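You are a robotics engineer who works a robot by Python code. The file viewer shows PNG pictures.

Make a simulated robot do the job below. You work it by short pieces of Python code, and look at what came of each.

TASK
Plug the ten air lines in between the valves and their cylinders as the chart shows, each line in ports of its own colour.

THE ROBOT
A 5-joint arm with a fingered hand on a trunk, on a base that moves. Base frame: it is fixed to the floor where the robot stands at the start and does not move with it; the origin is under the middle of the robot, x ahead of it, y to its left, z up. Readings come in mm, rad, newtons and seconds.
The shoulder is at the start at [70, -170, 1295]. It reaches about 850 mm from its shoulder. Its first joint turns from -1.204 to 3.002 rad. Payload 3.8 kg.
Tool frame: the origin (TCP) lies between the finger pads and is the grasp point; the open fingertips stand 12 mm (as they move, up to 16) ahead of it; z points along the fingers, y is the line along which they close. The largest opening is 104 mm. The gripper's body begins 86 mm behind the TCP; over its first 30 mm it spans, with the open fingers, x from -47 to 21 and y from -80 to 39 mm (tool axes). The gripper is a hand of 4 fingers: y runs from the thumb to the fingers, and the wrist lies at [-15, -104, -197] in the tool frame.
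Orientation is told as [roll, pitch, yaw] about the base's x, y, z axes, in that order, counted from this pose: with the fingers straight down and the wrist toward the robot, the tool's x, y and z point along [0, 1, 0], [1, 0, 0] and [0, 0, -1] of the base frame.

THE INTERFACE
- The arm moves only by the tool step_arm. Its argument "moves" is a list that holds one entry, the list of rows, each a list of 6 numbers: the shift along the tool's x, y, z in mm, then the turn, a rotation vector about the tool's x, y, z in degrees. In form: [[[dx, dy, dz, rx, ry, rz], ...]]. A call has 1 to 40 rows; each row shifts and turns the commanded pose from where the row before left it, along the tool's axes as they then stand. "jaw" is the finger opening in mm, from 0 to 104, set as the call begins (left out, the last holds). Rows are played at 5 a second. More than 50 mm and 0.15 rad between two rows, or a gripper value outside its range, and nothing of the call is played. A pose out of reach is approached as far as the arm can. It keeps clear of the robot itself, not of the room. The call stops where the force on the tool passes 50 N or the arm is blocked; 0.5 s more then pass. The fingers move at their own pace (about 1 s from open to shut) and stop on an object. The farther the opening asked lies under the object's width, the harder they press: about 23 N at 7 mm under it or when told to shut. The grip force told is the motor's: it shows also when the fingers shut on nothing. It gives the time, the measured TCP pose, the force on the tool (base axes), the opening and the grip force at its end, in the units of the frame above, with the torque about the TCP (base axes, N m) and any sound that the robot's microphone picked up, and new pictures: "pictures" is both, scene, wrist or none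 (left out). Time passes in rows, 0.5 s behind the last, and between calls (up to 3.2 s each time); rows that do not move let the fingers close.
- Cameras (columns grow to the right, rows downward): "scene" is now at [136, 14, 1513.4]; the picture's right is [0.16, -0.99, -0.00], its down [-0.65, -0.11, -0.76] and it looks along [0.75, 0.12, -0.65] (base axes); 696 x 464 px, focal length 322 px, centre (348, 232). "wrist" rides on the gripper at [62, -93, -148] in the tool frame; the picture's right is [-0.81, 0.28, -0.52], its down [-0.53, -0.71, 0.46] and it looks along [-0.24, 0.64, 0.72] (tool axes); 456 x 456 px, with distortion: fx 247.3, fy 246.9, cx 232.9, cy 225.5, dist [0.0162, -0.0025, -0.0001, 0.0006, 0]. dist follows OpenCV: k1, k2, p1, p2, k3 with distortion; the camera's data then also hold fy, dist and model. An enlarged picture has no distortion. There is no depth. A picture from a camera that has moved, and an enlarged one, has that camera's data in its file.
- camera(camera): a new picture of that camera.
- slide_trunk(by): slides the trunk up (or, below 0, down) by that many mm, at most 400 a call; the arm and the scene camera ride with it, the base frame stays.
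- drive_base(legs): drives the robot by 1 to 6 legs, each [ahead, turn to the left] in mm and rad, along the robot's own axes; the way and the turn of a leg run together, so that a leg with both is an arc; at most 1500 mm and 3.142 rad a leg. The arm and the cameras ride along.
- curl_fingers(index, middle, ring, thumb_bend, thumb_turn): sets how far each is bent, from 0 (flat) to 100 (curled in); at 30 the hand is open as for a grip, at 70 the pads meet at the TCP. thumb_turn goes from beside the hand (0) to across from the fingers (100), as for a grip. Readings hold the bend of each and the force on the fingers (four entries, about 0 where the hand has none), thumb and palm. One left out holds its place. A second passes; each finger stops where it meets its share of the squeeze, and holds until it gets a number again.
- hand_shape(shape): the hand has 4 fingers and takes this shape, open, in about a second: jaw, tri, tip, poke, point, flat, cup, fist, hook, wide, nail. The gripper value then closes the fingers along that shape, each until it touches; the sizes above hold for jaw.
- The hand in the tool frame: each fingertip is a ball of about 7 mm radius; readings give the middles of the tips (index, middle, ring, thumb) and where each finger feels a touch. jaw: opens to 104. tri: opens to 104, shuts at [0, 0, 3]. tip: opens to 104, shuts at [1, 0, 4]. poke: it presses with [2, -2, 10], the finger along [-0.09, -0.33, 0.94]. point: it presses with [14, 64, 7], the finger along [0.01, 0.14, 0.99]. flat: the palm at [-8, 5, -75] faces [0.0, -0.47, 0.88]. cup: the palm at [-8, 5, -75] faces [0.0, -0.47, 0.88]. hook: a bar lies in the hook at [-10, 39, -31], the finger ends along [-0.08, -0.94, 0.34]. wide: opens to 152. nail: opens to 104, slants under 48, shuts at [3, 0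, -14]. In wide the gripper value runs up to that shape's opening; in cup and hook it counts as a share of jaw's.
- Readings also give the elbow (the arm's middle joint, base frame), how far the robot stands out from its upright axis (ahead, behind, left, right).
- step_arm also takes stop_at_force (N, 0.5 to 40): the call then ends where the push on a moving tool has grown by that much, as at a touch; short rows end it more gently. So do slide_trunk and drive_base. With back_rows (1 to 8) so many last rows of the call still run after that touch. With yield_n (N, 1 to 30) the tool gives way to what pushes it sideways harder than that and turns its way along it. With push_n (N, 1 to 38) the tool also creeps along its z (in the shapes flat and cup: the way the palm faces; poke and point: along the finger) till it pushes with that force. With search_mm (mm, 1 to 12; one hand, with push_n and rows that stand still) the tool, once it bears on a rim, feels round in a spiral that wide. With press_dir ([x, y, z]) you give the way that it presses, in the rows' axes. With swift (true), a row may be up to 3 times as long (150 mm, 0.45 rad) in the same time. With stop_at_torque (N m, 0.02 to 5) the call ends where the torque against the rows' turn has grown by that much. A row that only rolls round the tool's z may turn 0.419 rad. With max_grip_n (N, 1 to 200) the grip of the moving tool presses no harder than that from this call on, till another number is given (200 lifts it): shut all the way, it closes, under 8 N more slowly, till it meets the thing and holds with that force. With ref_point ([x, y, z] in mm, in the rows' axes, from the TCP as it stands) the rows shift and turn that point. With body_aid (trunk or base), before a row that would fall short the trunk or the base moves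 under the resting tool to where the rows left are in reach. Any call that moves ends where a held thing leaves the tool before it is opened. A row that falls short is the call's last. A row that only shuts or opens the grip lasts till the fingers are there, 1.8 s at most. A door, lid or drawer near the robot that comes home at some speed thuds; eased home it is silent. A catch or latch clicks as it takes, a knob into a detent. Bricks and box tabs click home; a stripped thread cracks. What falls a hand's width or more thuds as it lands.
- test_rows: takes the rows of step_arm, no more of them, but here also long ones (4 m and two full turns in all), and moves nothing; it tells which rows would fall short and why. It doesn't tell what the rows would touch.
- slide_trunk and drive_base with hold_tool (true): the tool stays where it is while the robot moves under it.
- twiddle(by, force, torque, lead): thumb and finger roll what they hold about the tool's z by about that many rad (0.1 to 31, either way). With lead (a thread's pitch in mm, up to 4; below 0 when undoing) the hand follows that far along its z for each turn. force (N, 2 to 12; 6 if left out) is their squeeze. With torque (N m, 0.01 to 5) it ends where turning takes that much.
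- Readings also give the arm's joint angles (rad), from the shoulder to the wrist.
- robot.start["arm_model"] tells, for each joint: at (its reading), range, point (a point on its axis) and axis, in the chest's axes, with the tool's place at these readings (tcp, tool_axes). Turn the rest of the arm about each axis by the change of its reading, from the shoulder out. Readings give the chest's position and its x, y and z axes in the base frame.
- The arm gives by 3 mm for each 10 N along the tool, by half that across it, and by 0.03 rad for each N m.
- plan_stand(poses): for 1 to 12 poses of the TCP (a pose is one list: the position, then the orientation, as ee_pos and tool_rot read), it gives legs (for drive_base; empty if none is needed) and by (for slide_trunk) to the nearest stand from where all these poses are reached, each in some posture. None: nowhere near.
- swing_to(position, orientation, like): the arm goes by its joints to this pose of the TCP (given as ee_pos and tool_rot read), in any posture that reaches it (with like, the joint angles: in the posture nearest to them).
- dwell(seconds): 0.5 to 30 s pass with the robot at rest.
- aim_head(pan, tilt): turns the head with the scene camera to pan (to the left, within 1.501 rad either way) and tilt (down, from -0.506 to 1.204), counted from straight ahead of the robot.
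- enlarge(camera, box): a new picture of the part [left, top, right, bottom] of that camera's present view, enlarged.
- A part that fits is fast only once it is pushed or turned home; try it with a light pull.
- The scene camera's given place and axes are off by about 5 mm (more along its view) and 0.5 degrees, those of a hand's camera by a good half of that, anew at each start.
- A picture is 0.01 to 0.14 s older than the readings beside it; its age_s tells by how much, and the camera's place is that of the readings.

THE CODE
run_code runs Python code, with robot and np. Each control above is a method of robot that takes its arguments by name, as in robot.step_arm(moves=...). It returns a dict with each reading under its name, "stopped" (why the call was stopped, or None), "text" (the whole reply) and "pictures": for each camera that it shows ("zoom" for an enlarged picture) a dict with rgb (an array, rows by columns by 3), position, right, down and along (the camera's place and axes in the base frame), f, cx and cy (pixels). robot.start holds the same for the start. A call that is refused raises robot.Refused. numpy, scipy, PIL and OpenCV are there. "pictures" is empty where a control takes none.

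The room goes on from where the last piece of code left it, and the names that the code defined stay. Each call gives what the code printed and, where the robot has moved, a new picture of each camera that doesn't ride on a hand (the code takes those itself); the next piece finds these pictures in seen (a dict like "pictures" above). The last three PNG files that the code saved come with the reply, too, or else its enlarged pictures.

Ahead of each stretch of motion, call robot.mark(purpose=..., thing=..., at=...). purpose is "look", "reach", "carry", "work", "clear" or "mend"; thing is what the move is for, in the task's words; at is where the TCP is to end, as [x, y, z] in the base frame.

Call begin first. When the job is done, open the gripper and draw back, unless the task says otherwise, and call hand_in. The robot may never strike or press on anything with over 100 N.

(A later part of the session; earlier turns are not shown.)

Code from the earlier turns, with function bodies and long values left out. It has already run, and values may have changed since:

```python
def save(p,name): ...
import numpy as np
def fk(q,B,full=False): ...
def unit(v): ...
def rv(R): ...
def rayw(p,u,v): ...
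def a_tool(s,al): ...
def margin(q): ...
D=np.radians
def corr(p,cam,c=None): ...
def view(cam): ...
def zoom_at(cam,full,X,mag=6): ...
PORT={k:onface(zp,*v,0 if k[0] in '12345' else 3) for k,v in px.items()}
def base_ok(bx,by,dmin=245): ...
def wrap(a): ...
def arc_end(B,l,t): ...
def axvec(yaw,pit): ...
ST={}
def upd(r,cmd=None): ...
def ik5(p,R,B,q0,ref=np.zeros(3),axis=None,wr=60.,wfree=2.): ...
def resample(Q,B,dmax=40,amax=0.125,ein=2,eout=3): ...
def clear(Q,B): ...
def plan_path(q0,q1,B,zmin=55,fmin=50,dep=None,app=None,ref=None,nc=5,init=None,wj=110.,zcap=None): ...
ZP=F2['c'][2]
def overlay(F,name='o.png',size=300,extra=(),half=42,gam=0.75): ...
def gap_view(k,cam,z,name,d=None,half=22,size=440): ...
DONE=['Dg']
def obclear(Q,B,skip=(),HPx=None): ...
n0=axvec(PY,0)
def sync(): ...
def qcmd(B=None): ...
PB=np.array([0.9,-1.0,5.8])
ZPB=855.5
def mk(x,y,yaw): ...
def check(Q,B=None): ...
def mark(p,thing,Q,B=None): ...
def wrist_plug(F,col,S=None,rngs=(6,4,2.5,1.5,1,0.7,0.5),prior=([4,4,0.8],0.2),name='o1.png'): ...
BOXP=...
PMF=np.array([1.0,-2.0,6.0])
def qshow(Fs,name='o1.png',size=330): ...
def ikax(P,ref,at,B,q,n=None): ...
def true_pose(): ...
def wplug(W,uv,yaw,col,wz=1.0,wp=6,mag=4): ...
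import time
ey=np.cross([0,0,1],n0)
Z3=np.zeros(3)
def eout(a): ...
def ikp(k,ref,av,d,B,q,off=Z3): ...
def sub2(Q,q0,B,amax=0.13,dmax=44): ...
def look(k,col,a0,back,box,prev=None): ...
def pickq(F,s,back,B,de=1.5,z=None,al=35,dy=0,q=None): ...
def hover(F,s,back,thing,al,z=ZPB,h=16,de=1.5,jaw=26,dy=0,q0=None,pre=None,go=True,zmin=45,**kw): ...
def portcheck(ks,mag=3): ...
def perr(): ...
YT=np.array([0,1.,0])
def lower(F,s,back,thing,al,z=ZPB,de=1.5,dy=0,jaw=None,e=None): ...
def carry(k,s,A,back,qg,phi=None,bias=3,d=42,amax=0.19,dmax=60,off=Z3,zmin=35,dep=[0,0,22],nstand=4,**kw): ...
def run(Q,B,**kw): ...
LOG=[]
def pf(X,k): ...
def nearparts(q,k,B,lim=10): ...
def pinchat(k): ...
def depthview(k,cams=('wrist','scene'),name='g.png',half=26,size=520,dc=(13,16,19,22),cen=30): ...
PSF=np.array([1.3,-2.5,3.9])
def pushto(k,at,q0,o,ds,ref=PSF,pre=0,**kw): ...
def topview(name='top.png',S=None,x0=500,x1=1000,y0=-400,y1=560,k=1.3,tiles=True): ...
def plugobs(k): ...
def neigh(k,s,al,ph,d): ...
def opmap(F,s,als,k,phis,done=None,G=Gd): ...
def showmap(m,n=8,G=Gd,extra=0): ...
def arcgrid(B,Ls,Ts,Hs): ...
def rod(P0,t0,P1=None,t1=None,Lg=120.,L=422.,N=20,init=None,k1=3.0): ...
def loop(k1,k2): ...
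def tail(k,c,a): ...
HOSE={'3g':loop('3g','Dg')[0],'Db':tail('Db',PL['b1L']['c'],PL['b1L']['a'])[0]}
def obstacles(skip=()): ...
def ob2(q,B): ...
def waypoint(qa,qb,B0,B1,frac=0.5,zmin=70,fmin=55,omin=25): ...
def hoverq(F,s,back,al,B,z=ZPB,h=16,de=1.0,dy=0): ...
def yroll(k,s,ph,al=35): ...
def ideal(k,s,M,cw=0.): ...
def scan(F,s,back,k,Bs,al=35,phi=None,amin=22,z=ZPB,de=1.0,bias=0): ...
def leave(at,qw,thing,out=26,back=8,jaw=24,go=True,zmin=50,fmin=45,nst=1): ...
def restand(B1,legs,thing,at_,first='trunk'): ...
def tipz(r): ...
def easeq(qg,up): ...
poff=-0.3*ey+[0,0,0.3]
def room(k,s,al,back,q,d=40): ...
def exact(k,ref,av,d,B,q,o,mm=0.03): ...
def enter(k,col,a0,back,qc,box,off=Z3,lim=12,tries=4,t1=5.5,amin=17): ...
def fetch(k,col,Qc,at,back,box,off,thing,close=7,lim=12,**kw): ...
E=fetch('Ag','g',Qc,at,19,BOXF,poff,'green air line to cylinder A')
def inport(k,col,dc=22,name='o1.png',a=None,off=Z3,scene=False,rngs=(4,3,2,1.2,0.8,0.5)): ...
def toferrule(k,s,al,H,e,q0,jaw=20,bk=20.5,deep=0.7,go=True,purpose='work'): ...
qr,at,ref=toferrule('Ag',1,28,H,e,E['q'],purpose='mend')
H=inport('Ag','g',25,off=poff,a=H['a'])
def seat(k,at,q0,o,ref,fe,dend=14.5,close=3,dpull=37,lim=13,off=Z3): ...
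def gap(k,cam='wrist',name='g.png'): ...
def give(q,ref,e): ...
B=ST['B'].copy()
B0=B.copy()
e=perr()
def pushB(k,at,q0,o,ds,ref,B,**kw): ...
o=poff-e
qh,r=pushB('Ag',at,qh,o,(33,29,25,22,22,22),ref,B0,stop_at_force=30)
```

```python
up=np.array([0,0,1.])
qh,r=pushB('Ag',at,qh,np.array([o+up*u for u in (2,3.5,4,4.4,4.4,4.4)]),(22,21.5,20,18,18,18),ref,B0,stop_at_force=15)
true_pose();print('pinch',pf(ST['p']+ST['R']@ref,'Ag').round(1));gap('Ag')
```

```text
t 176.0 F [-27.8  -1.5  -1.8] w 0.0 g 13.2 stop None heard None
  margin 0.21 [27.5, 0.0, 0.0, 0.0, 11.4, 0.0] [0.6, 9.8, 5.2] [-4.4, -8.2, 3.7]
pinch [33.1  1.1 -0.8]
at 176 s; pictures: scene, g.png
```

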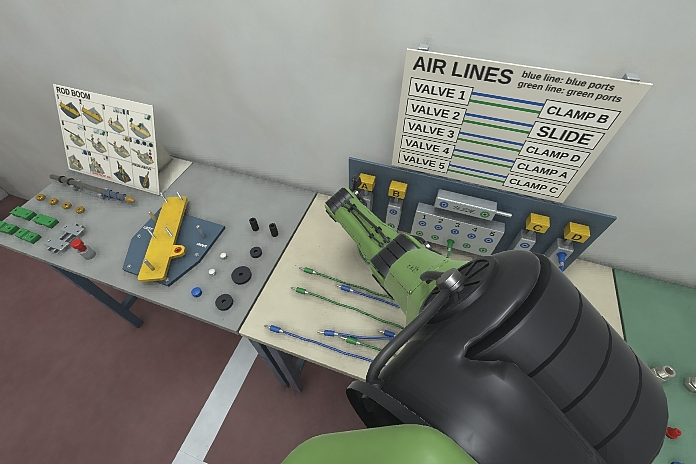

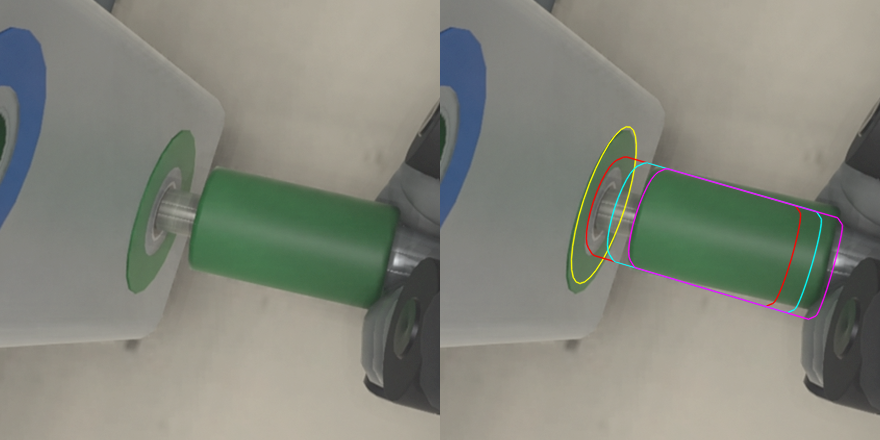

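```python
qh,r=pushB('Ag',at,qh,np.array([o+up*u for u in (4.6,4.9,5.1,5.1,5.1)]),(17,15.7,14.5,14.5,14.5),ref,B0,stop_at_force=12,max_grip_n=17)
true_pose();print('pinch',pf(ST['p']+ST['R']@ref,'Ag').round(1));gap('Ag')
```

```text
t 177.2 F [-34.   -1.8  -1.8] w 0.0 g 16.9 stop None heard None
  margin 0.22 [32.4, 0.0, 0.0, 0.1, 15.4, 0.1] [0.6, 9.8, 5.2] [-3.5, -6.8, 3.1]
pinch [31.3  1.  -2.4]
at 177 s; pictures: scene, g.png
```

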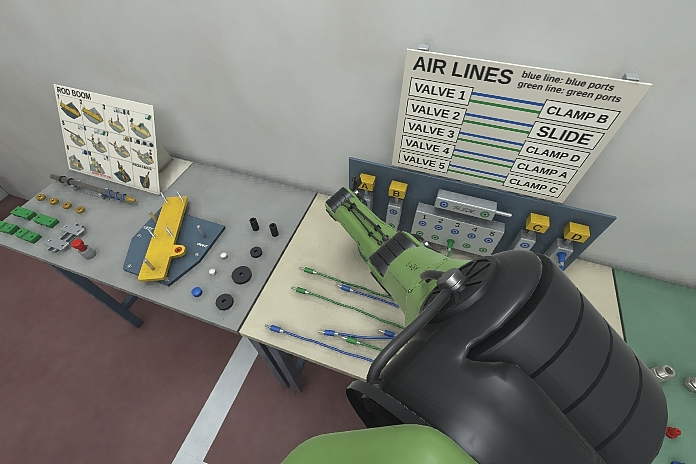

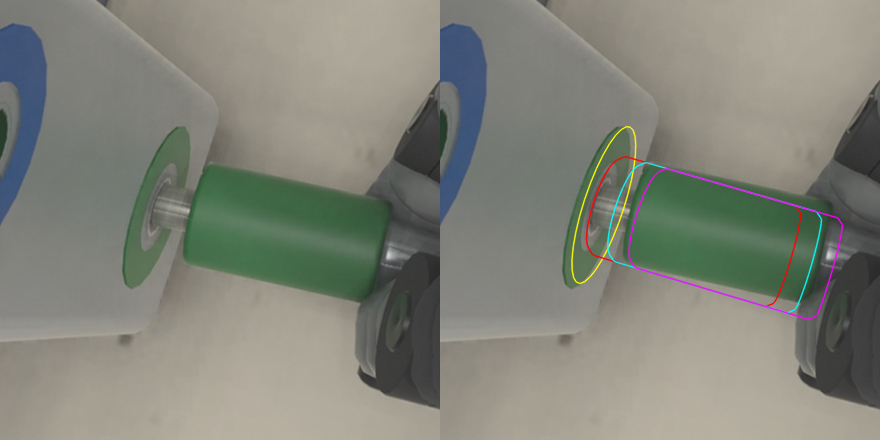

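```python
def wrench(r,k,dh=6):
    Fv=np.array(r['contact_force']);T=np.array(r['torque'])*1000;M=T+np.cross(ST['p']-(PORT[k]+dh*n0),Fv)
    # the force at the pinch that would cancel this moment
    L=np.linalg.norm(PORT[k]+dh*n0-ST['p']-ST['R']@PSF);f=np.cross(M,n0)/L
    print('axial %.1f side(left,up) %.1f %.1f | moment at hole (left,up) %.0f %.0f | as side force on the tool %.1f %.1f'%(-Fv@n0,Fv@ey,Fv[2],M@ey,M[2],-f@ey,-f[2]));return -f
print(r['torque'],r['touch']);wrench(r,'Ag');print('tool y',ST['R'][:,1].round(2),'e',(ST['R']@eout(at)).round(2))
print(pf(ST['p']+np.array([r['touch'][0],r['touch'][3]])@ST['R'].T,'Ag').round(1))
po=portcheck(['Ab','Bb'])
```

```text
[0.0, 0.19, -0.22] [[2.7, 6.6, 4.5], None, None, [-2.1, -2.8, 0.8]]
axial 34.0 side(left,up) 0.3 -1.8 | moment at hole (left,up) 171 -308 | as side force on the tool 8.2 4.6
tool y [ 0.04 -0.88 -0.47] e [-0.05  0.46 -0.88]
[[29.9 -6.8 -7.2]
 [35.7  1.  -1.7]]
Ab seen off (left,up) 0.43 2.09 view angle 68 (np.float64(11.222222222222218), 0.9452455639839172)
Bb seen off (left,up) 2.71 2.29 view angle 73 (np.float64(11.213888888888885), 0.9264334440231323)
at 177 s; pictures: 622_zoom.png, 623_zoom.png
```

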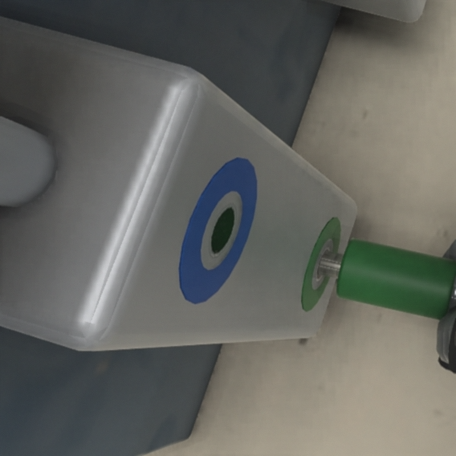

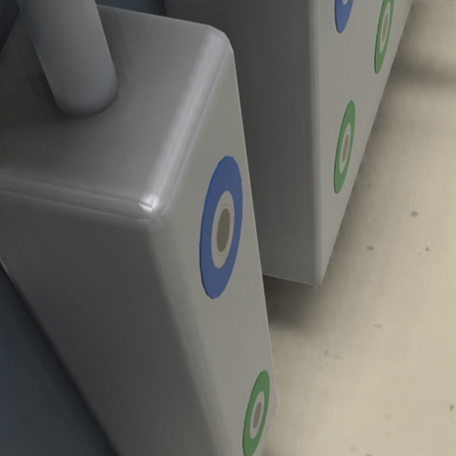

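```python
sv=0.88*ey+0.47*up;o1=o+5.1*up
qh,r=pushB('Ag',at,qh,np.array([o1+sv*u for u in (1.3,2.7,4,4,4)]),(15,15.3,15.5,15.5,15.5),ref,B0,stop_at_force=12)
true_pose();print('pinch',pf(ST['p']+ST['R']@ref,'Ag').round(1));wrench(r,'Ag');gap('Ag')
```

```text
t 178.4 F [-23.7  -1.2  -5.8] w 0.0 g 16.9 stop None heard snap
  margin 0.22 [28.8, 0.1, 0.0, 0.0, 13.6, 0.0] [0.6, 9.8, 5.2] [-2.5, -7.6, 2.6]
pinch [28.9  1.1  0.5]
axial 23.7 side(left,up) 0.3 -5.8 | moment at hole (left,up) -49 -240 | as side force on the tool 6.9 -1.4
at 178 s; pictures: scene, g.png
```

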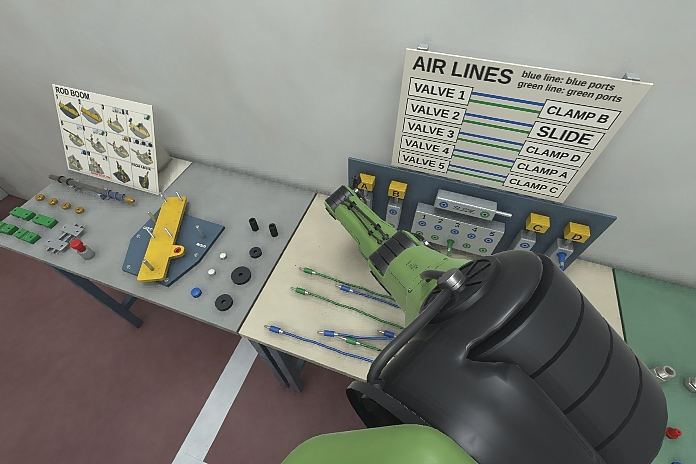

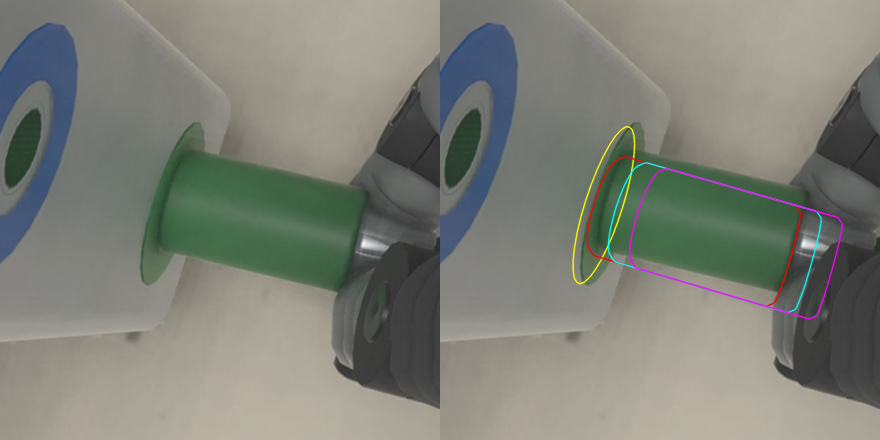

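```python
DONE.append('Ag')
def snap_state(r,q): return dict(q=ST['q'].copy(),qc=q.copy(),F=np.array(r['contact_force']),T=np.array(r['torque']),ch=np.array(r['chest position']),ax=np.array(r['chest axes']),p=ST['p'].copy(),R=ST['R'].copy())
L1=snap_state(r,qh)
qh,r=pushB('Ag',at,qh,np.array([o+(sv*2+5*up)*u+sv*1.0 for u in (0.6,0.2,0,0,0,0)]),(22,29,33,35.5,35.5,35.5),ref,B0)
true_pose();print('pinch',pf(ST['p']+ST['R']@ref,'Ag').round(1));wrench(r,'Ag');L0=snap_state(r,qh);gap('Ag')
def jac(q,B):
    p,R=fk(q,B);J=np.zeros((6,5))
    for i in range(5):
        x=q.copy();x[i]+=1e-5;p1,R1=fk(x,B);J[:3,i]=(p1-p)/1e-5;J[3:,i]=rv(R1@R.T)/1e-5
    return J
J=jac(qh,B0);tau=J[:3].T@(L1['F']-L0['F'])/1000+J[3:].T@(L1['T']-L0['T']);dq=(L1['q']-L1['qc'])-(L0['q']-L0['qc'])
print('tau',tau.round(2),'dq',dq.round(4),'k',(tau/dq).round(),'dF',L1['F']-L0['F'],'chest',L1['ch']-L0['ch'],rv(L1['ax'].T@L0['ax']).round(4))
```

```text
t 179.7 F [ 5.7  2.5 -1.6] w 0.0 g 17.3 stop None heard None
  margin 0.19 [15.2, 0.1, 0.0, 0.1, 13.7, 0.0] [1.9, 6.7, 5.0] [-1.0, -6.4, 3.0]
pinch [31.4  2.  -1.8]
axial -5.8 side(left,up) 2.1 -1.6 | moment at hole (left,up) -20 -99 | as side force on the tool 2.6 -0.5
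tau [ -9.55 -17.65  -4.38  -3.85  -0.7 ] dq [-0.02  -0.015  0.025 -0.028  0.009] k [ 483. 1213. -175.  138.  -82.] dF [-29.4  -3.7  -4.2] chest [-6.4 -2.   0.8] [ 0.001 -0.004  0.   ]
at 180 s; pictures: scene, g.png
```

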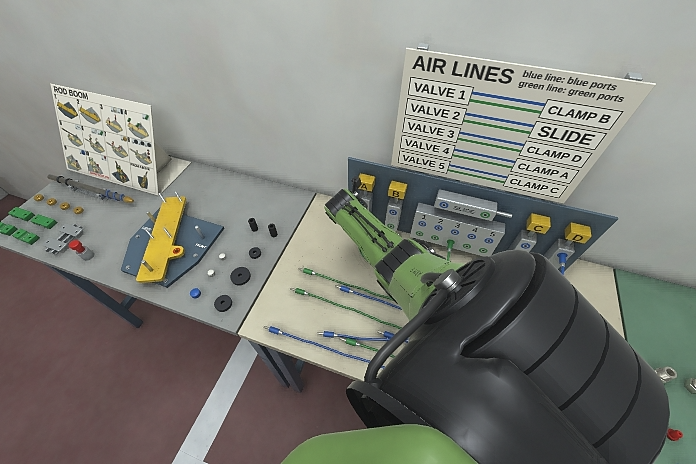

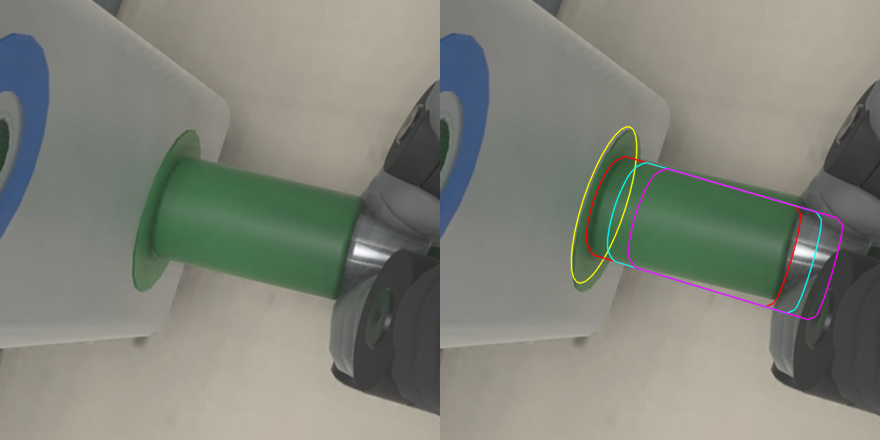

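```python
B=ST['B'].copy();print(B)
Fp=mk(862,-25,-84)
scan(Fp,-1,1.5,'4g',[((t,h),np.r_[B[:2],B[2]+D(t),h]) for t in (0,3,6,9,12) for h in (1474,)],al=36,phi=(-20,25),z=856,de=0.5)
W=view('wrist');save(W,'w.png');S=view('scene');save(zoom_at('scene',S,np.array([820,250,860.]),3),'z.png')
```

```text
[ 241.6     88.       1.219 1474.3  ]
(9, 1474) [242.  88.] 79 1474 al 25.1 [-0.8  0.8  1.2 -0.8  1.6] 0.38 [(-8, [-0.5, 0.9, 0.4, 0.9, 0.4], 0.19, 0.72)]
(12, 1474) [242.  88.] 82 1474 al 32.3 [-0.7  0.8  1.2 -0.9  1.5] 0.4 [(-24, [-0.9, 1.0, 1.0, 0.1, 0.4], 0.13, 0.23)]
at 180 s; pictures: w.png, z.png
```

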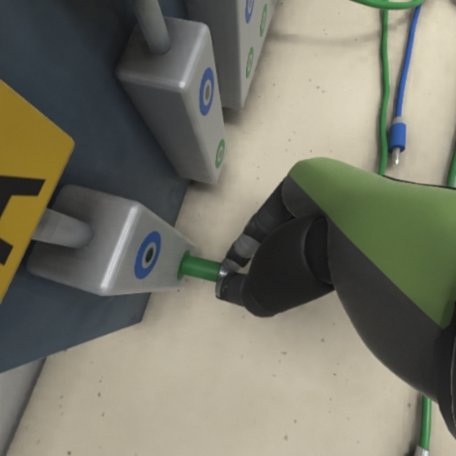

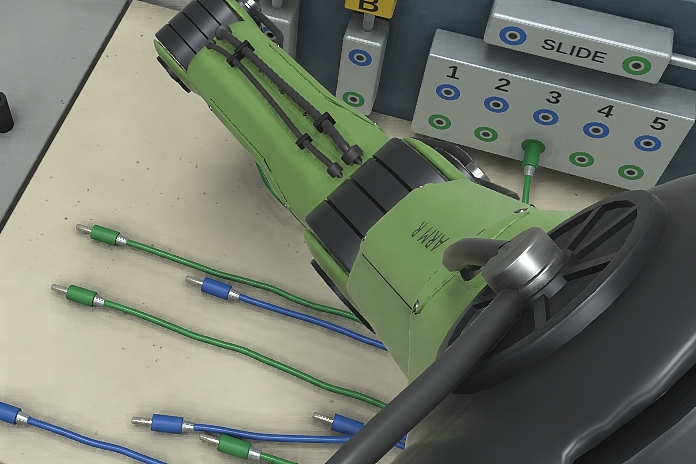

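```python
HOSE['Ag']=tail('Ag',np.array([858,-10,ZP]),axvec(D(-80),0))[0]
def lifted(q,B,h):
    p,R=fk(q,B);return ik5(p+R@PB+[0,0,h],R,B,q,PB)
pk=pickq(Fp,-1,1.5,B,de=5,z=856,al=36);print(pk)
qv=lifted(pk[0][1],B,85);print(qv.round(2),fk(qv,B)[0].round(),clear([qv],B),ob2(qv,B))
Q=leave(at,qv,'green plug in cylinder A',go=False,zmin=60);print([(fk(q,B)[0]).round().astype(int).tolist() for q in Q])
```

```text
[(np.float64(33.7), array([-0.486,  0.768,  1.187, -0.993,  1.16 ]))]
[-0.79  0.98  1.59 -1.22  1.44] [862. -21. 946.] (array([81.928]), array([54.753]), array([470.411])) (105, 61)
rows 21 
 table [39, 41, 48, 64, 70, 66, 65, 66, 68, 68, 68, 67, 67, 68, 69, 71, 73, 75, 78, 81, 82] 
 face [26, 27, 29, 35, 45, 52, 54, 51, 48, 46, 45, 45, 45, 45, 45, 46, 47, 49, 51, 54, 55] 
 plugs [-2, -1, 2, 18, 30, 44, 60, 75, 84, 81, 64, 44, 27, 20, 21, 27, 42, 58, 70, 64, 61] 
 elbow 340.0 every row is in reach
[[899, 372, 908], [898, 371, 910], [896, 367, 917], [891, 359, 933], [882, 333, 937], [876, 308, 932], [873, 282, 930], [872, 257, 930], [873, 232, 931], [872, 208, 932], [871, 184, 932], [869, 159, 932], [867, 136, 933], [866, 113, 934], [866, 90, 936], [865, 68, 938], [865, 46, 940], [864, 24, 942], [863, 2, 944], [863, -13, 945], [862, -21, 946]]
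at 180 s; pictures: scene
```

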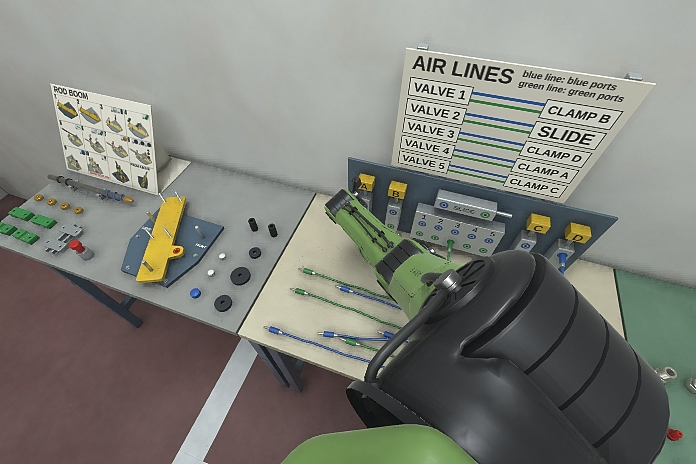

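```python
mark('reach','green air line, right plug',Q);r=run(Q,B,jaw=24);W=view('wrist');save(W,'w.png')
```

```text
t 185.8 F [-0.4  0.4 -0.3] w 24.3 g 0.1 stop None heard None
at 186 s; pictures: scene, w.png
```

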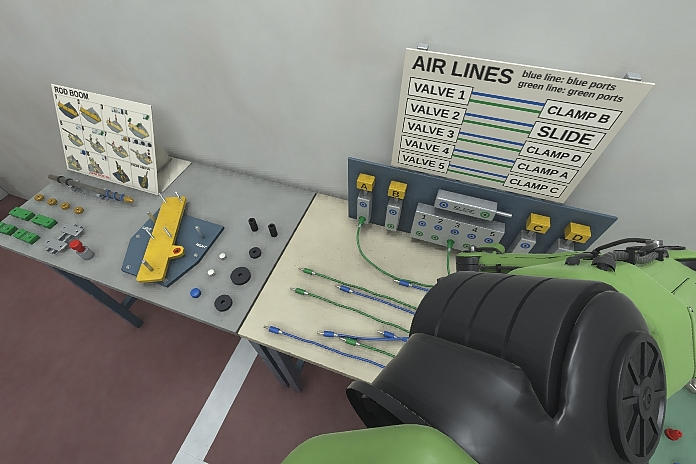

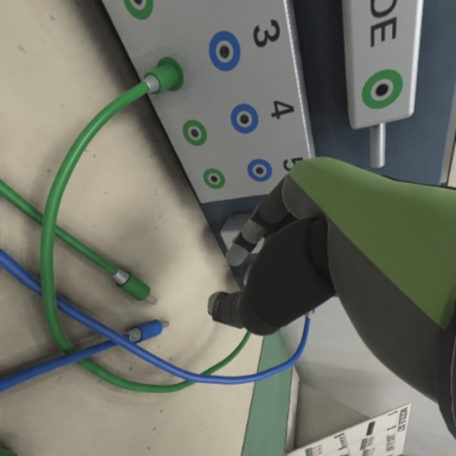

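```python
F=wplug(W,(135,287),-80,'g');Fb=wplug(W,(150,329),-46,'b');overlay(F,'o1.png',300);po=portcheck(['4g','5g','4b'])
HOSE['Ag']=tail('Ag',F['c'],F['a'])[0]
scan(F,-1,1.5,'4g',[((t,h),np.r_[B[:2],B[2]+D(t),h]) for t in (0,4,8,12,15,18,21) for h in (1430,1474)],al=36,phi=(-20,25),z=856,de=0.5)
```

```text
c [854.4 -20.5 858.4] yaw -76.4 pit 0.2 n [161] med [0.08]
c [839.5 -59.8 858.2] yaw -45.2 pit -4.7 n [125] med [0.11]
4g seen off (left,up) -0.02 -0.12 view angle 32 (np.float64(11.263888888888888), 0.9380651116371155)
5g seen off (left,up) -0.03 -0.11 view angle 37 (np.float64(11.231944444444439), 0.932282030582428)
4b seen off (left,up) 0.01 -0.05 view angle 23 (np.float64(11.30555555555555), 0.9388017058372498)
at 186 s; pictures: o1.png
```

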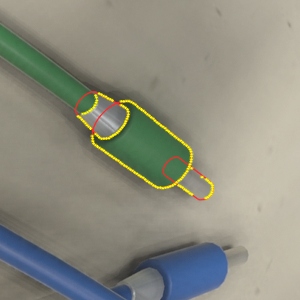

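```python
def legs_to(B,B1):
    """fewest legs: turn, arc (or arc, turn); returns the cheapest"""
    d=B1[:2]-B[:2];L=np.linalg.norm(d);dth=B1[2]-B[2]
    if L<6: return [[0,float(dth)]],abs(dth)*400
    o=[]
    for sg in (1,-1):
        psi=np.arctan2(*(d*sg)[::-1])
        # arc first, then turn on the spot
        t=2*wrap(psi-B[2]);
        if abs(t)<2.2: o.append([[sg*L/np.sinc(t/2/np.pi),t],[0,dth-t]])
        t=2*wrap(B1[2]-psi)
        if abs(t)<2.2: o.append([[0,dth-t],[sg*L/np.sinc(t/2/np.pi),t]])
        t=wrap(psi-B[2]);o.append([[0,t],[sg*L,0],[0,dth-t]])
    o=[[[float(a),float(b)] for a,b in l if abs(a)>1 or abs(b)>0.012] for l in o];cost=lambda l:sum(abs(a)+abs(b)*400+40 for a,b in l)
    l=min(o,key=cost);return l,cost(l)
def nearstands(B,Ls=range(-200,201,25),T1=range(-60,61,6),T2=(0,),Hs=(1234,1294,1354,1414,1474)):
    o={}
    for t0 in T2:
        for l in Ls:
            for t in T1:
                B0=B+[0,0,D(t0),0];x=arc_end(B0,l,D(t))
                if not base_ok(x[0],x[1]): continue
                c=abs(l)/400+(abs(t)+abs(t0))*0.006+0.1*(t0!=0)+0.1*(l!=0 or t!=0)
                for h in list(Hs)+[B[3]]:
                    key=(round(x[0]/8),round(x[1]/8),t+t0,round(h/15));cc=c+abs(h-B[3])/900+0.08*(abs(h-B[3])>12)
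                    if key not in o or cc<o[key][4]: o[key]=(*x[:3],h,cc,t0,l,t)
    o=np.array(list(o.values())).T;return o[:4],o[4],o[5:]
def options(F,s,als,k,phis,n=6,done=None,phi0=None,al0=None,**kw):
    G_,mc,lg=nearstands(ST['B'],**kw);b,I=opmap(F,s,als,k,phis,done=done,G=G_);c=b+mc+0.08*np.abs(I[:,1])
    if phi0 is not None: c=c+0.012*np.abs(I[:,2]-phi0)
    if al0 is not None: c=c+0.02*np.abs(I[:,0]-al0)
    print('stands',len(c),'feasible',np.isfinite(c).sum());out=[]
    for i in np.argsort(c)[:n]:
        if np.isfinite(c[i]): print(len(out),G_[:2,i].round(),round(np.degrees(G_[2,i])),round(G_[3,i]),'legs',lg[:,i],'cost %.2f/%.2f'%(b[i],c[i]),'al %d de %d phi %d'%tuple(I[i,:3]),I[i,3:8].round(1),I[i,8:].round(1));out.append((G_[:,i],lg[:,i]))
    return out
t=time.time();O=options(F,-1,range(26,50,3),'4g',np.arange(-36,10,3.),n=10,T2=(0,-30,-15,15,30),phi0=-25);print(time.time()-t)
```

```text
stands 5690 feasible 233
0 [215. -35.] 88 1475 legs [   0. -125.   18.] cost 0.45/1.02 al 38 de 0 phi -21 [-0.5  0.7  1.1 -1.1  1.3] [-0.8  1.   1.1 -0.1  0.4]
1 [211. -59.] 88 1475 legs [   0. -150.   18.] cost 0.35/1.06 al 35 de 0 phi -15 [-0.4  0.8  1.1 -1.   1.3] [-0.7  1.   1.   0.   0.5]
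2 [ 211. -109.] 94 1475 legs [   0. -200.   24.] cost 0.32/1.11 al 41 de 0 phi -21 [-0.3  0.7  0.9 -1.1  1.2] [-0.7  1.   1.1 -0.2  0.4]
3 [233. -88.] 91 1475 legs [  15. -175.    6.] cost 0.31/1.12 al 38 de 0 phi -21 [-0.4  0.7  1.1 -1.2  1.3] [-0.8  1.   1.2 -0.2  0.4]
4 [215. -85.] 94 1475 legs [   0. -175.   24.] cost 0.44/1.13 al 41 de 0 phi -24 [-0.4  0.7  1.  -1.1  1.3] [-0.8  1.   1.1 -0.2  0.4]
5 [220. -11.] 88 1475 legs [   0. -100.   18.] cost 0.64/1.15 al 35 de 0 phi -21 [-0.6  0.8  1.2 -1.   1.4] [-0.9  1.   1.1 -0.1  0.5]
6 [234. -63.] 91 1475 legs [  15. -150.    6.] cost 0.47/1.18 al 38 de 0 phi -24 [-0.5  0.7  1.1 -1.1  1.3] [-0.8  1.   1.2 -0.2  0.4]
7 [228. -37.] 85 1475 legs [  15. -125.    0.] cost 0.45/1.21 al 32 de 0 phi -12 [-0.5  0.8  1.2 -1.   1.3] [-0.8  1.   1.1  0.   0.5]
8 [221.  15.] 82 1475 legs [  0. -75.  12.] cost 0.60/1.21 al 35 de 2 phi -18 [-0.5  0.8  1.2 -1.   1.2] [-0.8  1.   1.1 -0.   0.4]
9 [225.  14.] 88 1475 legs [  0. -75.  18.] cost 0.81/1.21 al 35 de 0 phi -24 [-0.7  0.8  1.2 -1.   1.4] [-0.9  1.   1.1 -0.1  0.5]
2.4141321182250977
at 186 s; pictures: none, as the robot has not moved
```

```python
def trial(B,legs,h=None):
    x=B.copy()
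    for l,t in legs: x=arc_end(x,l,t)
    if h: x[3]=h
    return x
def sweep(q,B,legs,h=None):
    o=[];x=B.copy()
    if h: x[3]=h
    for l,t in legs:
        for u in np.linspace(0.2,1,5): y=arc_end(x,l*u,t*u);z,f,e_=clear([q],y);o.append((round(z[0]),round(f[0]),round(obclear([q],y).min())))
        x=y
    print('sweep table/face/hose',o,'hand ends at',fk(q,x)[0].round())
scan(F,-1,1.5,'4g',[((l,t),trial(B,[[l,D(t)]])) for l in (-125,-140) for t in (16,18,20)],al=36,phi=(-20,25),z=856,de=0.5)
sweep(qcmd(),B,[[-135,D(19)]])
```

```text
(-125, 16) [215. -34.] 86 1474 al 31.2 [-0.6  0.8  1.2 -1.   1.4] 0.58 [(-8, [-0.6, 1.0, 0.7, 0.4, 0.5], 0.35, 0.37)]
(-125, 18) [217. -34.] 88 1474 al 33.5 [-0.6  0.8  1.1 -1.   1.4] 0.57 [(-14, [-0.7, 1.0, 0.9, 0.2, 0.5], 0.3, 0.27)]
(-125, 20) [220. -34.] 90 1474 al 35.9 [-0.6  0.8  1.1 -1.   1.4] 0.55 [(-18, [-0.8, 1.0, 0.9, 0.1, 0.5], 0.26, 0.23)]
(-140, 16) [212. -48.] 86 1474 al 31.5 [-0.5  0.8  1.1 -1.   1.3] 0.63 [(-4, [-0.5, 0.9, 0.6, 0.5, 0.4], 0.39, 0.44)]
(-140, 18) [215. -49.] 88 1474 al 33.7 [-0.5  0.8  1.1 -1.   1.4] 0.61 [(-12, [-0.7, 1.0, 0.8, 0.3, 0.5], 0.34, 0.29)]
(-140, 20) [217. -49.] 90 1474 al 36.1 [-0.6  0.8  1.1 -1.   1.4] 0.6 [(-16, [-0.7, 1.0, 0.9, 0.1, 0.4], 0.3, 0.24)]
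sweep table/face/hose [(82, 56, 68), (82, 61, 71), (82, 67, 62), (82, 74, 53), (82, 82, 44)] hand ends at [841.  56. 946.]
at 186 s; pictures: none, as the robot has not moved
```

```python
r=restand(trial(B,[[-125,D(21)]]),[[-125,D(21)]],'green air line, right plug',F['c']);B=ST['B']
scan(F,-1,1.5,'4g',[('now',B)],al=36,phi=(-20,25),z=856,de=0.5)
Q=hover(F,-1,1.5,'green air line, right plug',37,z=856,de=0.5,go=False,fmin=40)
```

```text
t 187.5 F [-0.2  0.9  0. ] w 24.3 g 0.1 stop None heard None
   sync: meas-cmd [ 1.3  0.4 -0. ] [-1.  1.  0.]
[219.1 -33.1] 91.1 1473.7
now [219. -33.] 91 1474 al 37.8 [-0.6  0.8  1.1 -1.   1.4] 0.55 [(-22, [-0.8, 1.0, 1.0, 0.0, 0.4], 0.24, 0.22)]
alpha 37.8 q [-0.6   0.76  1.1  -1.03  1.39]
rows 6 
 table [77, 66, 50, 33, 22, 14] 
 face [82, 78, 72, 67, 65, 64] 
 plugs [30, 26, 30, 33, 22, 17] 
 elbow 406.0 every row is in reach
at 188 s; pictures: scene
```

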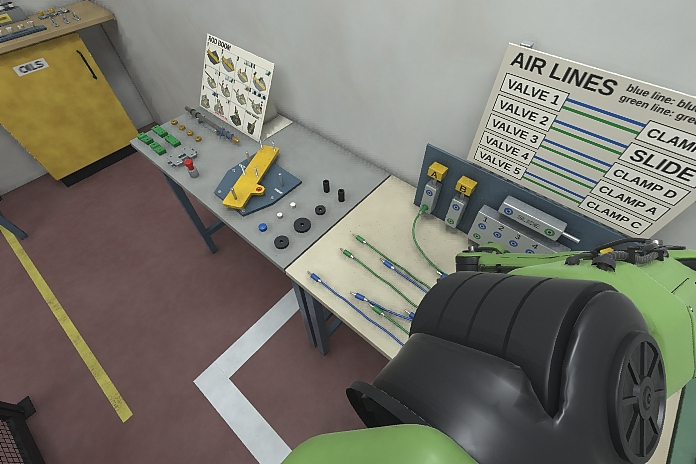

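```python
mark('reach','green air line, right plug',Q);r=run(Q,B,jaw=22)
F0=F;F=wrist_plug(F0,'g');po=portcheck(['4g']);e=perr();print(r['fingertips'][0],r['fingertips'][3])
```

```text
t 189.3 F [-0.4  0.2 -0.1] w 22.3 g 0.0 stop None heard None
c [856.1 -22.  857. ] yaw -75.0 pit 0.3 n [103] med [0.09] [] moved [ 1.8 -1.5 -1.3]
4g seen off (left,up) -0.79 0.30 view angle 16 (np.float64(11.218055555555553), 0.9465136528015137)
pinch true-cmd [ 1.   1.8 -0.3] rot [-0.15  0.08  0.14]
[0.8, 17.9, 3.7] [0.3, -19.4, 3.8]
at 189 s; pictures: scene, w.png, o1.png
```

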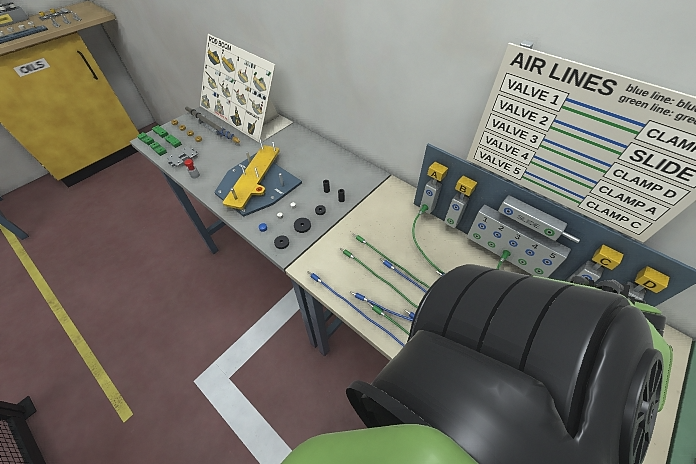

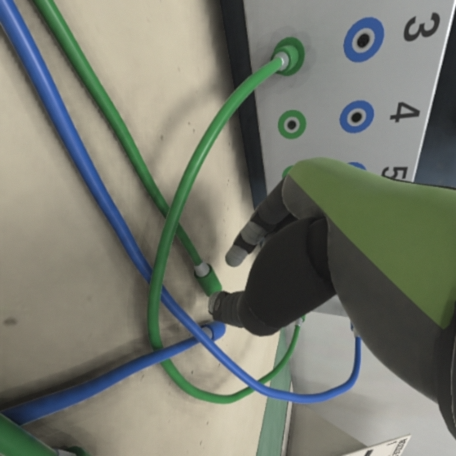

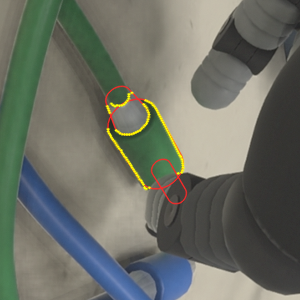

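```python
qg,A=lower(F,-1,1.5,'green air line, right plug',37,z=855.6,e=e,de=0.5);X=tipz(ST['r']);print(ST['r'].get('touch'))
print('tips rel plug (along, side)',[(round((x-F['c'])@F['a'],1),round((x-F['c'])@np.cross([0,0,1],F['a']),1)) for x in X])
z=robot.enlarge(camera='wrist',box=[160,215,280,335])
```

```text
t 190.4 stop None p [855.1, -18.6, 863.1] F [0.1, 0.6, 3.7] T [0.0, -0.1, -0.01] w 22.7 g 0.1 tips [ 0.8 17.9  3.7] [  0.3 -19.4   3.8] q [-0.642  0.773  1.122 -0.976  1.433] h 1473.6 touch: [[2.7, 20.9, 12.1], None, None, None] joints allow a turn about the tool's z of: [0.0, 0.0]
   err [0.1 0.9 1.9] [-2. -2.  1.] model [ 0.4  1.  -2.8]
pinch true-cmd [-1.   3.6 -0.1] rot [-0.07 -0.08  0.03]
alpha 35.3 pinch [853.7 -18.7 855.9] aim [855.7 -20.6 855.6] [2.4, 0.1, 0.1, 0.0, 0.3, 0.0] | alpha 35.3 out -1.2 along 3.9 y 1.5
tip centres above table [7.2 7.7] F [0.1 0.6 3.7] [2.4, 0.1, 0.1, 0.0, 0.3, 0.0]
[[2.7, 20.9, 12.1], None, None, None]
tips rel plug (along, side) [(np.float64(-4.9), np.float64(17.4)), (np.float64(-4.5), np.float64(-19.9))]
at 190 s; pictures: scene, 667_zoom.png
```

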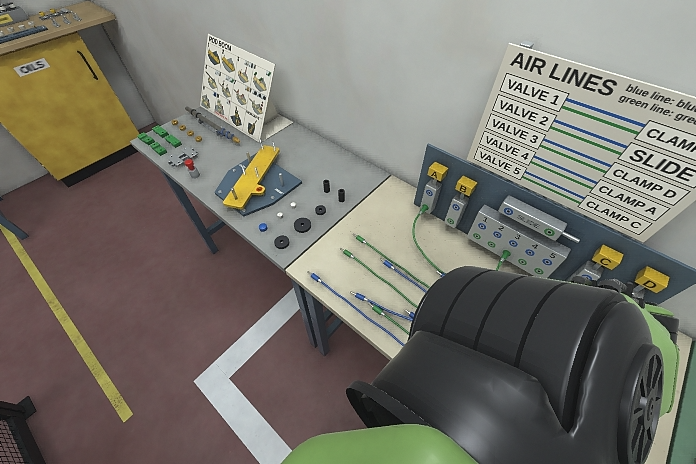

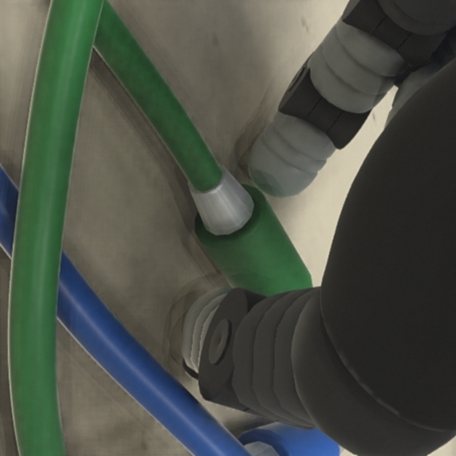

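```python
e_=np.array([0.2,2.5,-0.2]);poff=-0.4*ey+[0,0,0.1]
HOSE.pop('Ag');qs=easeq(qg,-0.7);Qc,at=carry('4g',-1,A,3,qs,phi=-22,bias=-1,off=poff-e_,amax=0.145,dmax=46,zmin=30,dep=[0,0,18],fmin=35,d=42)
room('4g',-1,A,3,Qc[-1]);print(ob2(Qc[-1],B),ob2(ikp('4g',PB,at,23,B,Qc[-1]),B))
```

```text
phi -23.0 q [-0.92  1.05  1.13 -0.09  0.56] of [np.float64(-23.0)]
rows 13 
 table [6, 13, 14, 18, 24, 28, 32, 36, 42, 49, 51, 46, 44] 
 face [64, 63, 58, 54, 51, 48, 47, 48, 46, 41, 40, 40, 33] 
 plugs [13, 20, 27, 31, 28, 25, 21, 17, 14, 15, 14, 7, 6] 
 pinch [[855, -21, 864], [864, -12, 873], [873, 2, 884], [882, 15, 894], [888, 30, 904], [900, 48, 915], [910, 58, 908]] every row is in reach
(0,0) m 0.25/0.35 miss 0.0 face 17 | (10,0) m 0.31/0.37 miss 0.0 face 21 | (-10,0) m 0.27/0.48 miss 0.0 face 10 | (0,6) m 0.27/0.35 miss 0.0 face 16 | (0,-6) m 0.24/0.37 miss 0.0 face 19
(22, 7) (6, 6)
at 190 s; pictures: scene
```

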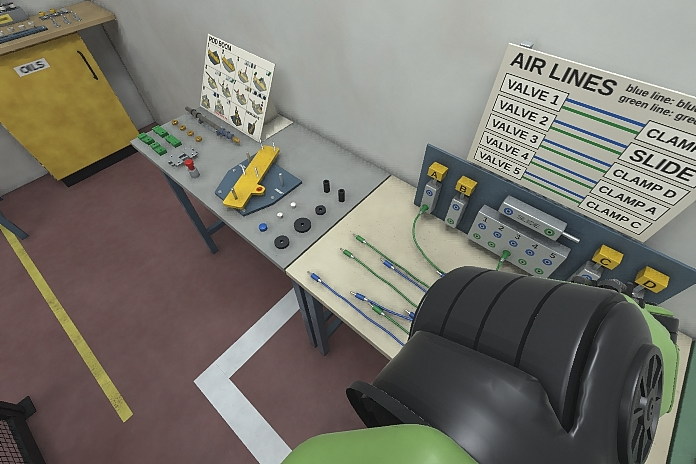

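```python
PMF[1]=-1.5
def stageA(k,col,E,box,t=10.5):
    B=ST['B'];q=E['q'];Q=[]
    for tt in (8,t,t,t): q=ikp(k,E['Pp'],E['av'],31+E['bk']-tt,B,q,E['o']);Q.append(q)
    r=run(np.array(Q),B,max_grip_n=13,stop_at_force=12);E['q']=q;print('  ',r['finger forces'])
    G=look(k,col,E['G']['a'],E['bk'],box,(E['G']['c'],E['G']['a']));LOG.append(G);E['G']=G;return r
E=fetch('4g','g',Qc,at,3,BOXP,poff,'green air line to valve 4')
if E and E['inside']: r=stageA('4g','g',E,BOXP)
if LOG: qshow(LOG[-4:],'o1.png')
```

```text
t 194.8 F [-0.1  1.   0.1] w 0.0 g 3.2 stop stopped in row 17: the held thing left the tool; the commanded pose is now the measured one heard None
at 195 s; pictures: scene
```

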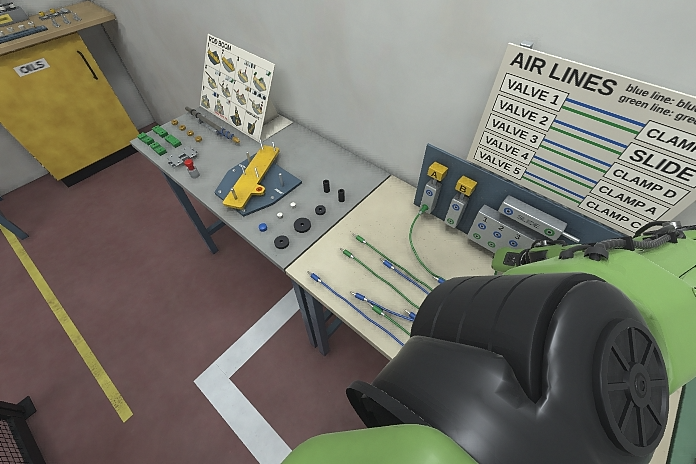

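```python
W=view('wrist');save(W,'w.png');print(ST['r']['text'][:420]);print(pf(ST['p'],'4g'))
```

```text
clock: 194.8
ee_pos: [906.7, 62.8, 911.9]
tool_rot: [-0.601, 0.385, 1.633]
contact_force: [-0.1, 1.0, 0.1]
torque: [0.0, -0.02, 0.01]
gripper_width: 0.0
grasp_force: 3.2
shape: tip
bend: [70.0, 93.0, 95.0, 70.0, 100.0]
finger forces: [0.0, 0.0, 0.0, 0.0, 0.0, 0.0]
fingertips: [[1.5, 5.0, 3.8], [-9.1, -3.1, -46.9], [-24.4, -6.7, -55.2], [-0.1, -7.9, 3.4]]
joint angles: [-0.915, 1.051, 0.0, 1.133, 0.0, -0.089, 0.55]
el
[48.851  1.858  4.52 ]
at 195 s; pictures: w.png
```

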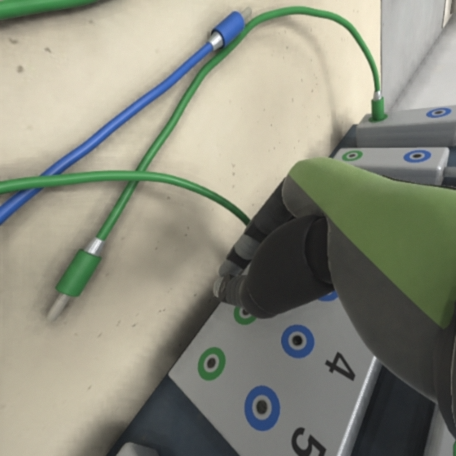

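```python
upd(ST['r']);sync();B=ST['B']
F=wplug(W,(78,272),-76,'g');overlay(F,'o1.png',300);HOSE['Ag']=tail('Ag',F['c'],F['a'])[0]
scan(F,-1,0,'4g',[((t),trial(B,[[0,D(t)]])) for t in (0,3,6,9)],al=40,phi=(-20,25),z=856,de=0.5)
Wc=corr(W,'wrist')
for uv in ((137,176),(215,60),(229,28),(60,180)): o_,d_=rayw(Wc,*uv);print(uv,(o_+d_*(854-o_[2])/d_[2]).round())
```

```text
sync: meas-cmd [-0.2  1.  -1.1] [ 1. -0.  0.]
c [859.    1.6 858.5] yaw -67.3 pit 0.0 n [186] med [0.05]
(137, 176) [833.  68. 854.]
(215, 60) [794. 174. 854.]
(229, 28) [779. 200. 854.]
(60, 180) [810.  29. 854.]
at 195 s; pictures: scene, o1.png
```

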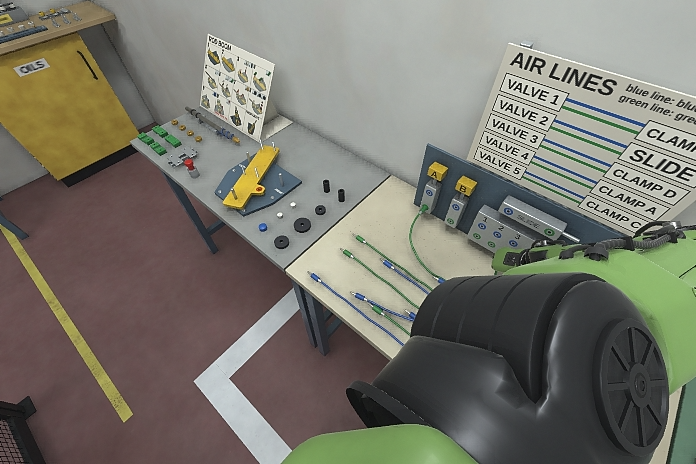

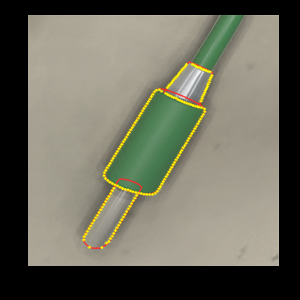

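```python
O=options(F,-1,range(26,53,3),'4g',np.arange(-36,10,3.),n=8,T2=(0,-15,15),phi0=-22,al0=42,Hs=(1354,1414,1474))
for dy in (-4,-8,-12):
    for t in (0,4,8):
        B1=trial(B,[[0,D(t)]]);print(dy,t,[(A,q.round(1).tolist()) for A,q in pickq(F,-1,0,B1,0.5,856,40,dy)])
```

```text
stands 2649 feasible 185
0 [ 237. -182.] 103 1475 legs [   0. -150.   12.] cost 0.25/0.83 al 41 de 0 phi -21 [-0.4  0.7  0.9 -1.1  1.2] [-0.8  1.   1.1 -0.3  0.6]
1 [ 224. -108.] 97 1475 legs [  0. -75.   6.] cost 0.48/0.90 al 38 de 0 phi -21 [-0.5  0.8  1.1 -1.   1.3] [-0.8  1.   1.1 -0.2  0.6]
2 [ 228. -158.] 97 1475 legs [   0. -125.    6.] cost 0.27/0.94 al 35 de 0 phi -15 [-0.4  0.8  1.  -1.1  1.2] [-0.7  1.   1.  -0.1  0.6]
3 [220. -83.] 91 1475 legs [  0. -50.   0.] cost 0.45/1.00 al 32 de 0 phi -12 [-0.5  0.8  1.2 -1.   1.3] [-0.8  1.   1.   0.1  0.6]
4 [ 226. -133.] 97 1475 legs [   0. -100.    6.] cost 0.40/1.01 al 35 de 0 phi -15 [-0.5  0.8  1.1 -1.   1.3] [-0.8  1.   1.  -0.1  0.6]
5 [222. -83.] 97 1475 legs [  0. -50.   6.] cost 0.66/1.02 al 38 de 0 phi -24 [-0.6  0.8  1.1 -1.   1.3] [-0.9  1.   1.1 -0.2  0.6]
6 [ 220. -108.] 91 1475 legs [  0. -75.   0.] cost 0.41/1.05 al 32 de 0 phi -9 [-0.4  0.8  1.1 -1.   1.2] [-0.7  1.   1.   0.1  0.6]
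7 [219. -58.] 91 1475 legs [  0. -25.   0.] cost 0.61/1.05 al 32 de 0 phi -15 [-0.6  0.8  1.2 -0.9  1.3] [-0.8  1.   1.   0.1  0.6]
-4 0 [(np.float64(30.8), [-0.7, 0.8, 1.1, -0.9, 1.5])]
-4 4 [(np.float64(36.0), [-0.7, 0.8, 1.1, -0.9, 1.5])]
-4 8 [(np.float64(41.2), [-0.7, 0.7, 1.0, -1.0, 1.4])]
-8 0 [(np.float64(36.7), [-0.6, 0.8, 1.1, -1.0, 1.4])]
-8 4 [(np.float64(41.8), [-0.6, 0.7, 1.0, -1.0, 1.4])]
-8 8 [(np.float64(46.6), [-0.6, 0.7, 0.9, -1.1, 1.3])]
-12 0 [(np.float64(40.4), [-0.5, 0.7, 1.0, -1.1, 1.3])]
-12 4 [(np.float64(45.4), [-0.5, 0.7, 0.9, -1.1, 1.3])]
-12 8 [(np.float64(50.1), [-0.4, 0.7, 0.8, -1.1, 1.3])]
at 195 s; pictures: none, as the robot has not moved
```

```python
def hover(F,s,back,thing,al,z=ZPB,h=16,de=1.5,jaw=26,dy=0,q0=None,pre=None,go=True,zmin=45,purpose='reach',**kw):
    B=ST['B'];A,qg=pickq(F,s,back,B,de,z,al,dy)[0];p,Rg=fk(qg,B);c=p+Rg@PB
    qh=ikax(c+[0,0,h],PB,YT,B,qg,Rg[:,1]);print('alpha',A,'q',qg.round(2),'at grasp',ob2(qg,B),'face',clear([qg],B)[1].round())
    q0=qcmd() if q0 is None else q0
    Q=resample(plan_path(q0,qh,B,app=[0,0,8],zmin=zmin,ref=PB,**kw),B,amax=0.14,ein=2,eout=2)
    if pre is not None: Q=np.r_[pre,Q]
    Q=sub2(Q,qcmd(),B,amax=0.148,dmax=49)
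    if check(Q) and go:
        mark(purpose,thing,Q);r=run(Q,B,jaw=jaw)
        if r['stopped'] and 'left the tool' in r['stopped']:
            sync();Q=sub2(Q,qcmd(),B,amax=0.148,dmax=49);r=run(Q,B,jaw=jaw)
    return Q
Q=hover(F,-1,-0.8,'fallen green plug',37,z=855.6,de=0,dy=-9,jaw=24,fmin=35,zmin=35,purpose='mend')
F0=F;F=wrist_plug(F0,'g');po=portcheck(['4g']);e=perr()
```

```text
alpha 36.6 q [-0.55  0.76  1.07 -1.02  1.38] at grasp (51, 13) face [57.]
rows 13 
 table [46, 47, 47, 45, 42, 39, 37, 34, 29, 26, 23, 19, 13] 
 face [35, 35, 35, 36, 38, 42, 45, 48, 51, 54, 56, 57, 58] 
 plugs [8, 10, 12, 13, 15, 17, 19, 21, 22, 23, 26, 28, 22] 
 elbow 403.0 every row is in reach
  t 198.5 F [ 0.3 -1.5  0.1] w 22.8 g 0.1 stop None heard None
c [859.    3.1 857.6] yaw -67.6 pit 0.4 n [129] med [0.07] [] moved [-0.   1.5 -0.9]
4g seen off (left,up) -0.68 0.30 view angle 21 (np.float64(11.218056392603806), 0.9280012845993042)
pinch true-cmd [ 1.6  1.3 -0.3] rot [ 0.05 -0.13 -0.04]
at 199 s; pictures: scene, w.png, o1.png
```

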